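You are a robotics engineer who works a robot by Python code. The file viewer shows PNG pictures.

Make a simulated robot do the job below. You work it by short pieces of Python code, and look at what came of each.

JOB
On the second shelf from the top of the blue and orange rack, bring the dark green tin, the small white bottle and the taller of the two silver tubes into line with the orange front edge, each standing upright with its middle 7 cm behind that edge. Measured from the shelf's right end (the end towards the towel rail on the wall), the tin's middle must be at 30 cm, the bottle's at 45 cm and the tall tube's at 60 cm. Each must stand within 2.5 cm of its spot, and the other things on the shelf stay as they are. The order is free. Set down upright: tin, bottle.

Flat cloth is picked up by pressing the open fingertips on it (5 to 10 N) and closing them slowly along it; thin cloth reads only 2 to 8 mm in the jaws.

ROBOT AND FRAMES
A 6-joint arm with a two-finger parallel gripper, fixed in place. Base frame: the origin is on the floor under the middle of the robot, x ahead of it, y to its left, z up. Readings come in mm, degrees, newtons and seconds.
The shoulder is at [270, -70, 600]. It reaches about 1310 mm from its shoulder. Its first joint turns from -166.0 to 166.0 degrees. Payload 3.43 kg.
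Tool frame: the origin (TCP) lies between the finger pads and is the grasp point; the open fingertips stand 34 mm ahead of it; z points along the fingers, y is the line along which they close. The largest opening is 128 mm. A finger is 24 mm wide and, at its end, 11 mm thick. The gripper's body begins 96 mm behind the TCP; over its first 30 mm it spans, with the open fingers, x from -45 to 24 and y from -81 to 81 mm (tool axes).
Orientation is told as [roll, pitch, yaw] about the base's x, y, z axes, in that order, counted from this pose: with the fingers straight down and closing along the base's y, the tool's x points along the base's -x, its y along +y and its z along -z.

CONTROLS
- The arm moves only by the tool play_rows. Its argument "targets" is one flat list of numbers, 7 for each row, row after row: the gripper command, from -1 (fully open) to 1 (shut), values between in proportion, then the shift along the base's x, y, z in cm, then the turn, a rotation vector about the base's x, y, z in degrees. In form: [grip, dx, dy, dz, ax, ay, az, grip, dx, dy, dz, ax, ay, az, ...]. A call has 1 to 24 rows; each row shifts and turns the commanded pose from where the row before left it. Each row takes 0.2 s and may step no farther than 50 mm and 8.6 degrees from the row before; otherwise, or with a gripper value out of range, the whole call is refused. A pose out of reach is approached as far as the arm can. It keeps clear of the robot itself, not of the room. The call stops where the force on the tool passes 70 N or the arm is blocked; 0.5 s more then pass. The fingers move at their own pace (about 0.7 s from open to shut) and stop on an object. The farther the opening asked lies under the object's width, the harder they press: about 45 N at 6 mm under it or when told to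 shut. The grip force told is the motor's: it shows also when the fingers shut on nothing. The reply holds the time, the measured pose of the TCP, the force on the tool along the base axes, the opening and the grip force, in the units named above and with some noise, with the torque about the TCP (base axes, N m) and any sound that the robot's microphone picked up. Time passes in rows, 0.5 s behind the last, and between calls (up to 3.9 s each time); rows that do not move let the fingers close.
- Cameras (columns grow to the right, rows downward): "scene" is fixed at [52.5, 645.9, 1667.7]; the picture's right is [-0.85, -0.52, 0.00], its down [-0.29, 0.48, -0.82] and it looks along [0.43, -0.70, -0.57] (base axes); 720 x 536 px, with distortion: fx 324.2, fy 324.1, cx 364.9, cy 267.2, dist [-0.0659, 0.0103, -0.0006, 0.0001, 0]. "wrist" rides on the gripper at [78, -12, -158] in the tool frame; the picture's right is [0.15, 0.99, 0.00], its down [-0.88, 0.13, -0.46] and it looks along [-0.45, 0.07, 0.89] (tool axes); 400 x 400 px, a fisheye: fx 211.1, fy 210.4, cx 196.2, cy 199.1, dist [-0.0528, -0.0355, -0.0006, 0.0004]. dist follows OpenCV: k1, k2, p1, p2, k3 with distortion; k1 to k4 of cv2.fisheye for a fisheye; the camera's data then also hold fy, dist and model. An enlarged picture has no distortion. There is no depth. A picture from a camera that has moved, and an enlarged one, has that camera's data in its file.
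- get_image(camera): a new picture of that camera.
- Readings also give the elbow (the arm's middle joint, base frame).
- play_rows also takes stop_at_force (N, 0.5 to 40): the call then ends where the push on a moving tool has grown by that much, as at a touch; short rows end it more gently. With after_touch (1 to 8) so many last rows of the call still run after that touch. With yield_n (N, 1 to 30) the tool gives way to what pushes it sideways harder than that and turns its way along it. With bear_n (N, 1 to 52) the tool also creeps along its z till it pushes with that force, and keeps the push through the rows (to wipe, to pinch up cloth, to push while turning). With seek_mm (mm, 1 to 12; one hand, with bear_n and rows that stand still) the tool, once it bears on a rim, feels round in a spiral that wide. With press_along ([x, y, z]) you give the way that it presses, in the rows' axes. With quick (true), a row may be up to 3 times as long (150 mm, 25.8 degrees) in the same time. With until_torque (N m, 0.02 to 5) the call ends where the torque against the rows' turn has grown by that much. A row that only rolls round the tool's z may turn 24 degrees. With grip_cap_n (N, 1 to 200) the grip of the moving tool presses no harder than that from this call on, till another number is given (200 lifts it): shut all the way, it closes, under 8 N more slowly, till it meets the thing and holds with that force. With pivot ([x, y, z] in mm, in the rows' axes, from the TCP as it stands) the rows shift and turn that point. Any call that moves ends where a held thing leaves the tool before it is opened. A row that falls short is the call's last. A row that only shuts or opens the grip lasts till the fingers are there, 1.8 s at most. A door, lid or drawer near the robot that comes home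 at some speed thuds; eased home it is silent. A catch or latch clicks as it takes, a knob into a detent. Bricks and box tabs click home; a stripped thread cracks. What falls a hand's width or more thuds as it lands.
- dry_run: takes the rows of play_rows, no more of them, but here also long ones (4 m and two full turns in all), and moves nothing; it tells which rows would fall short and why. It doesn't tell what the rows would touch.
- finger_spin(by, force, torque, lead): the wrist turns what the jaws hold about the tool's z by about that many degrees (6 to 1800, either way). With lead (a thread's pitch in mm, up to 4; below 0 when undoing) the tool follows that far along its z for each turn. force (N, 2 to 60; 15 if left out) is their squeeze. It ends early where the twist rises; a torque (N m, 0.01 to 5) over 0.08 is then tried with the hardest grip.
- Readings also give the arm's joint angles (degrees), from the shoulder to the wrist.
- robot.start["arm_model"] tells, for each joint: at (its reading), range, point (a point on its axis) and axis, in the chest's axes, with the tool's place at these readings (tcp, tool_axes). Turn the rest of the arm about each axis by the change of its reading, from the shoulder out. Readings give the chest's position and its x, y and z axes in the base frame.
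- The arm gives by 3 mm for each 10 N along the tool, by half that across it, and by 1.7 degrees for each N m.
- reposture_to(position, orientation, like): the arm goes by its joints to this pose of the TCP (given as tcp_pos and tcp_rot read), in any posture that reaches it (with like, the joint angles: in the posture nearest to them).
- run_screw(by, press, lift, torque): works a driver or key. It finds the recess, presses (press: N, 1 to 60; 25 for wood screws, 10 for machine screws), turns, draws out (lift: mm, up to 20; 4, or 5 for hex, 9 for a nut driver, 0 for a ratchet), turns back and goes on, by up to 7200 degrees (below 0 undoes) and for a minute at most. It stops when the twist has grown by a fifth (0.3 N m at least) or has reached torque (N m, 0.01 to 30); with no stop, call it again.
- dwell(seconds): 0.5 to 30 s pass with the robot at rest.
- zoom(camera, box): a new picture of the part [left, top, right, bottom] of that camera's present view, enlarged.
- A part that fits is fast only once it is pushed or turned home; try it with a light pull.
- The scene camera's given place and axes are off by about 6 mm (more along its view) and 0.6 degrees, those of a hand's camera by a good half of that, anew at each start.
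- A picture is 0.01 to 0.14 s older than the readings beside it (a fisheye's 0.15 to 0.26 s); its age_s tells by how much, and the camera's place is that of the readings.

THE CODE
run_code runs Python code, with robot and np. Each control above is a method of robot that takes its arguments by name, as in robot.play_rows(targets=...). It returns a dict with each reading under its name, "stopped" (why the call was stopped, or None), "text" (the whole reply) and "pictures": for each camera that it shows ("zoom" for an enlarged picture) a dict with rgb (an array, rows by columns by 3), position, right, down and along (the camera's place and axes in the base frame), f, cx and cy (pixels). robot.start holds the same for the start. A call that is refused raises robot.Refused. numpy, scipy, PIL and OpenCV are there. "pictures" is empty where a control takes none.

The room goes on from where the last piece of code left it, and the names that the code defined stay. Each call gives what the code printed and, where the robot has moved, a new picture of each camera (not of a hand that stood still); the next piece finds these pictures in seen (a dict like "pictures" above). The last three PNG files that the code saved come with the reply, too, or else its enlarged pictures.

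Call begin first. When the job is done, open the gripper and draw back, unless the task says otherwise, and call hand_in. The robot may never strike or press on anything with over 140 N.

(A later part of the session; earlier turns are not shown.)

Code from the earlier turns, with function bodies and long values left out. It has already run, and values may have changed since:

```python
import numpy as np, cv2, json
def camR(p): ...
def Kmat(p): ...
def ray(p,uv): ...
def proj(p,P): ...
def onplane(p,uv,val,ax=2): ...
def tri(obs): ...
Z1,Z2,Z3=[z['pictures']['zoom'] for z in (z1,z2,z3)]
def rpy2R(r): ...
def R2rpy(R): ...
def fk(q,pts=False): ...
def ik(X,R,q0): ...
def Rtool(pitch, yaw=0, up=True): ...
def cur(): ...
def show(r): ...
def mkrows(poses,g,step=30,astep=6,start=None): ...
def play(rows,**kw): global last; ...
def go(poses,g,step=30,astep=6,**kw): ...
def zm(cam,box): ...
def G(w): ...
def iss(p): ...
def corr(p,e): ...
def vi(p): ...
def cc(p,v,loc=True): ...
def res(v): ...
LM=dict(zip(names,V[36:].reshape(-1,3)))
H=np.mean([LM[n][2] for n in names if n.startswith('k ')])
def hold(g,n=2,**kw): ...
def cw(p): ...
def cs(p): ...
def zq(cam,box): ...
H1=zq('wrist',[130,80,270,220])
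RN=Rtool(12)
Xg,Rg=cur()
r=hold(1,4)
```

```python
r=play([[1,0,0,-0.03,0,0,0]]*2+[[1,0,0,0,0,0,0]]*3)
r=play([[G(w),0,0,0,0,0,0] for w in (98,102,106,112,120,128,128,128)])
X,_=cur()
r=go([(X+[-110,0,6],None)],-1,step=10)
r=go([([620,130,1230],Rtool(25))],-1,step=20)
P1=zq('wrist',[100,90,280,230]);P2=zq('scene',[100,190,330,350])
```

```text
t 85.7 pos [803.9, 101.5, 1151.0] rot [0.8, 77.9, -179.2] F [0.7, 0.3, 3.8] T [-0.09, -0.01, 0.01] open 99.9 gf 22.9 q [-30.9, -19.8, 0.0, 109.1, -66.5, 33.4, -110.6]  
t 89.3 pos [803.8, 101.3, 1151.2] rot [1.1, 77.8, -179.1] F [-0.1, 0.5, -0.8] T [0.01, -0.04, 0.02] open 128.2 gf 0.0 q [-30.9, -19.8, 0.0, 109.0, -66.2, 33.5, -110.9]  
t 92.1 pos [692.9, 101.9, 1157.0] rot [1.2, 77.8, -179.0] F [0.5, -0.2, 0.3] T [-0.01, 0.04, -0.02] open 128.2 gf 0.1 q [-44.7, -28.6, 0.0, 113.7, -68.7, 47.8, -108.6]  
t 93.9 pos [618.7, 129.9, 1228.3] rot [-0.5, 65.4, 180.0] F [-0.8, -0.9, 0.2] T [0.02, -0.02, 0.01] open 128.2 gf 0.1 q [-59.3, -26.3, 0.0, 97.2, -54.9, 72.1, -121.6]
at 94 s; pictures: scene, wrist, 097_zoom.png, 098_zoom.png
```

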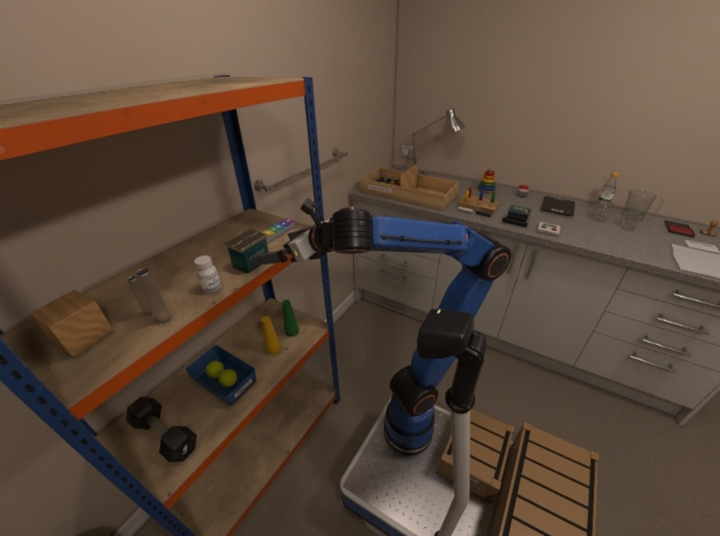

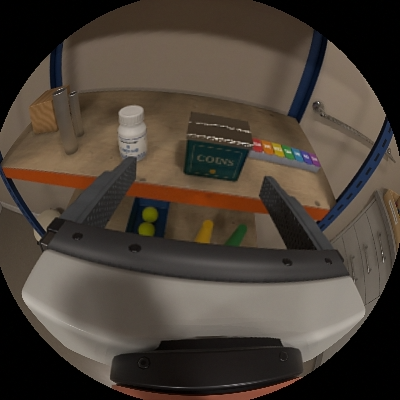

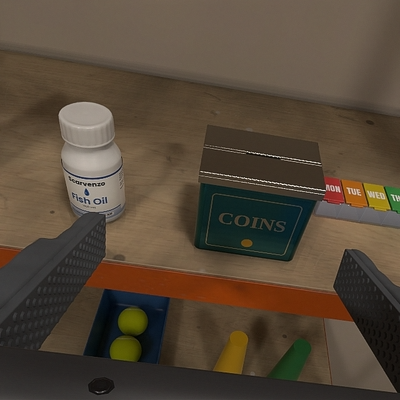

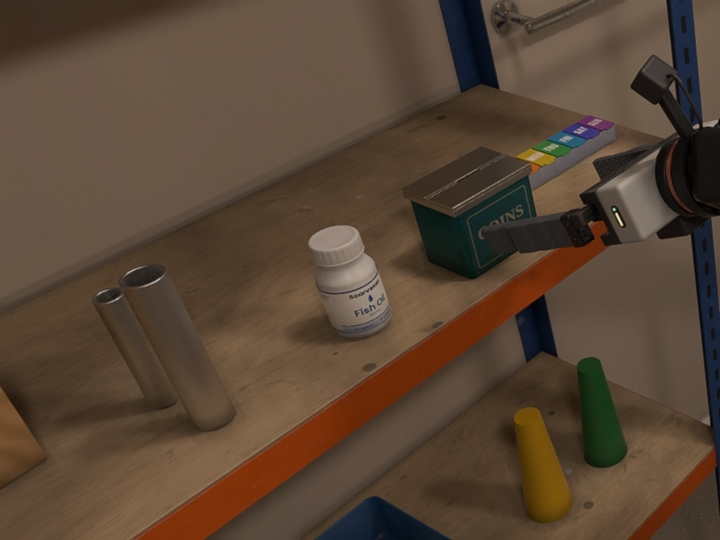

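```python
P3=zq('wrist',[30,70,110,170])
a,b=cw(P1),cs(P2)
lid=[tri([(a,u),(b,v)])[0] for u,v in [((200,170),(451,207)),((326,189),(532,163)),((207,125),(403,189)),((319,143),(481,147))]]
tin=np.mean(lid,0);cap=tri([(a,(86,115)),(b,(333,237))])[0];tube=tri([(cw(H1),(224,81.5)),(b,(143,276))])[0]
print('edge',onplane(a,(110,262),H),onplane(a,(330,292),H),onplane(b,(140,538),H),onplane(b,(590,226),H),'end',onplane(b,(660,137),H),onplane(b,(505,92),H))
for n,x in (('tin',tin),('bottle',cap),('tube',tube)): print(n,x,'behind edge',round(x[0]-735,1),'from right end',round(x[1]+197,1))
print('short tube',onplane(b,(108,295),LM['short top'][2]),'was',LM['short top'])
print('block corner',onplane(b,(46,458),H),'was',onplane(cs(Z1),(244,330),H))
print('pill corner',onplane(b,(616,137),H),'was',onplane(cs(Z2),(546,166),H))
```

```text
edge [ 734.3  222.7 1097.3] [ 736.1   16.5 1097.3] [ 730.4  503.  1097.3] [ 736.4    8.5 1097.3] end [ 804.4 -198.  1097.3] [1079.6 -194.7 1097.3]
tin [ 798.3  101.6 1188.6] behind edge 63.3 from right end 298.6
bottle [ 804.3  250.5 1195.7] behind edge 69.3 from right end 447.5
tube [ 805.3  399.7 1245.7] behind edge 70.3 from right end 596.7
short tube [ 865.1  408.8 1210.6] was [ 863.9  409.6 1210.6]
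block corner [ 878.4  497.3 1097.3] was [ 879.1  498.1 1097.3]
pill corner [ 853.4 -169.2 1097.3] was [ 850.3 -166.1 1097.3]
at 94 s; pictures: 100_zoom.png
```

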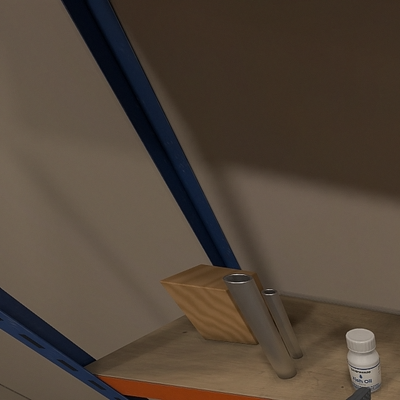

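Request:
hand_in()

```text
Handed in.
```

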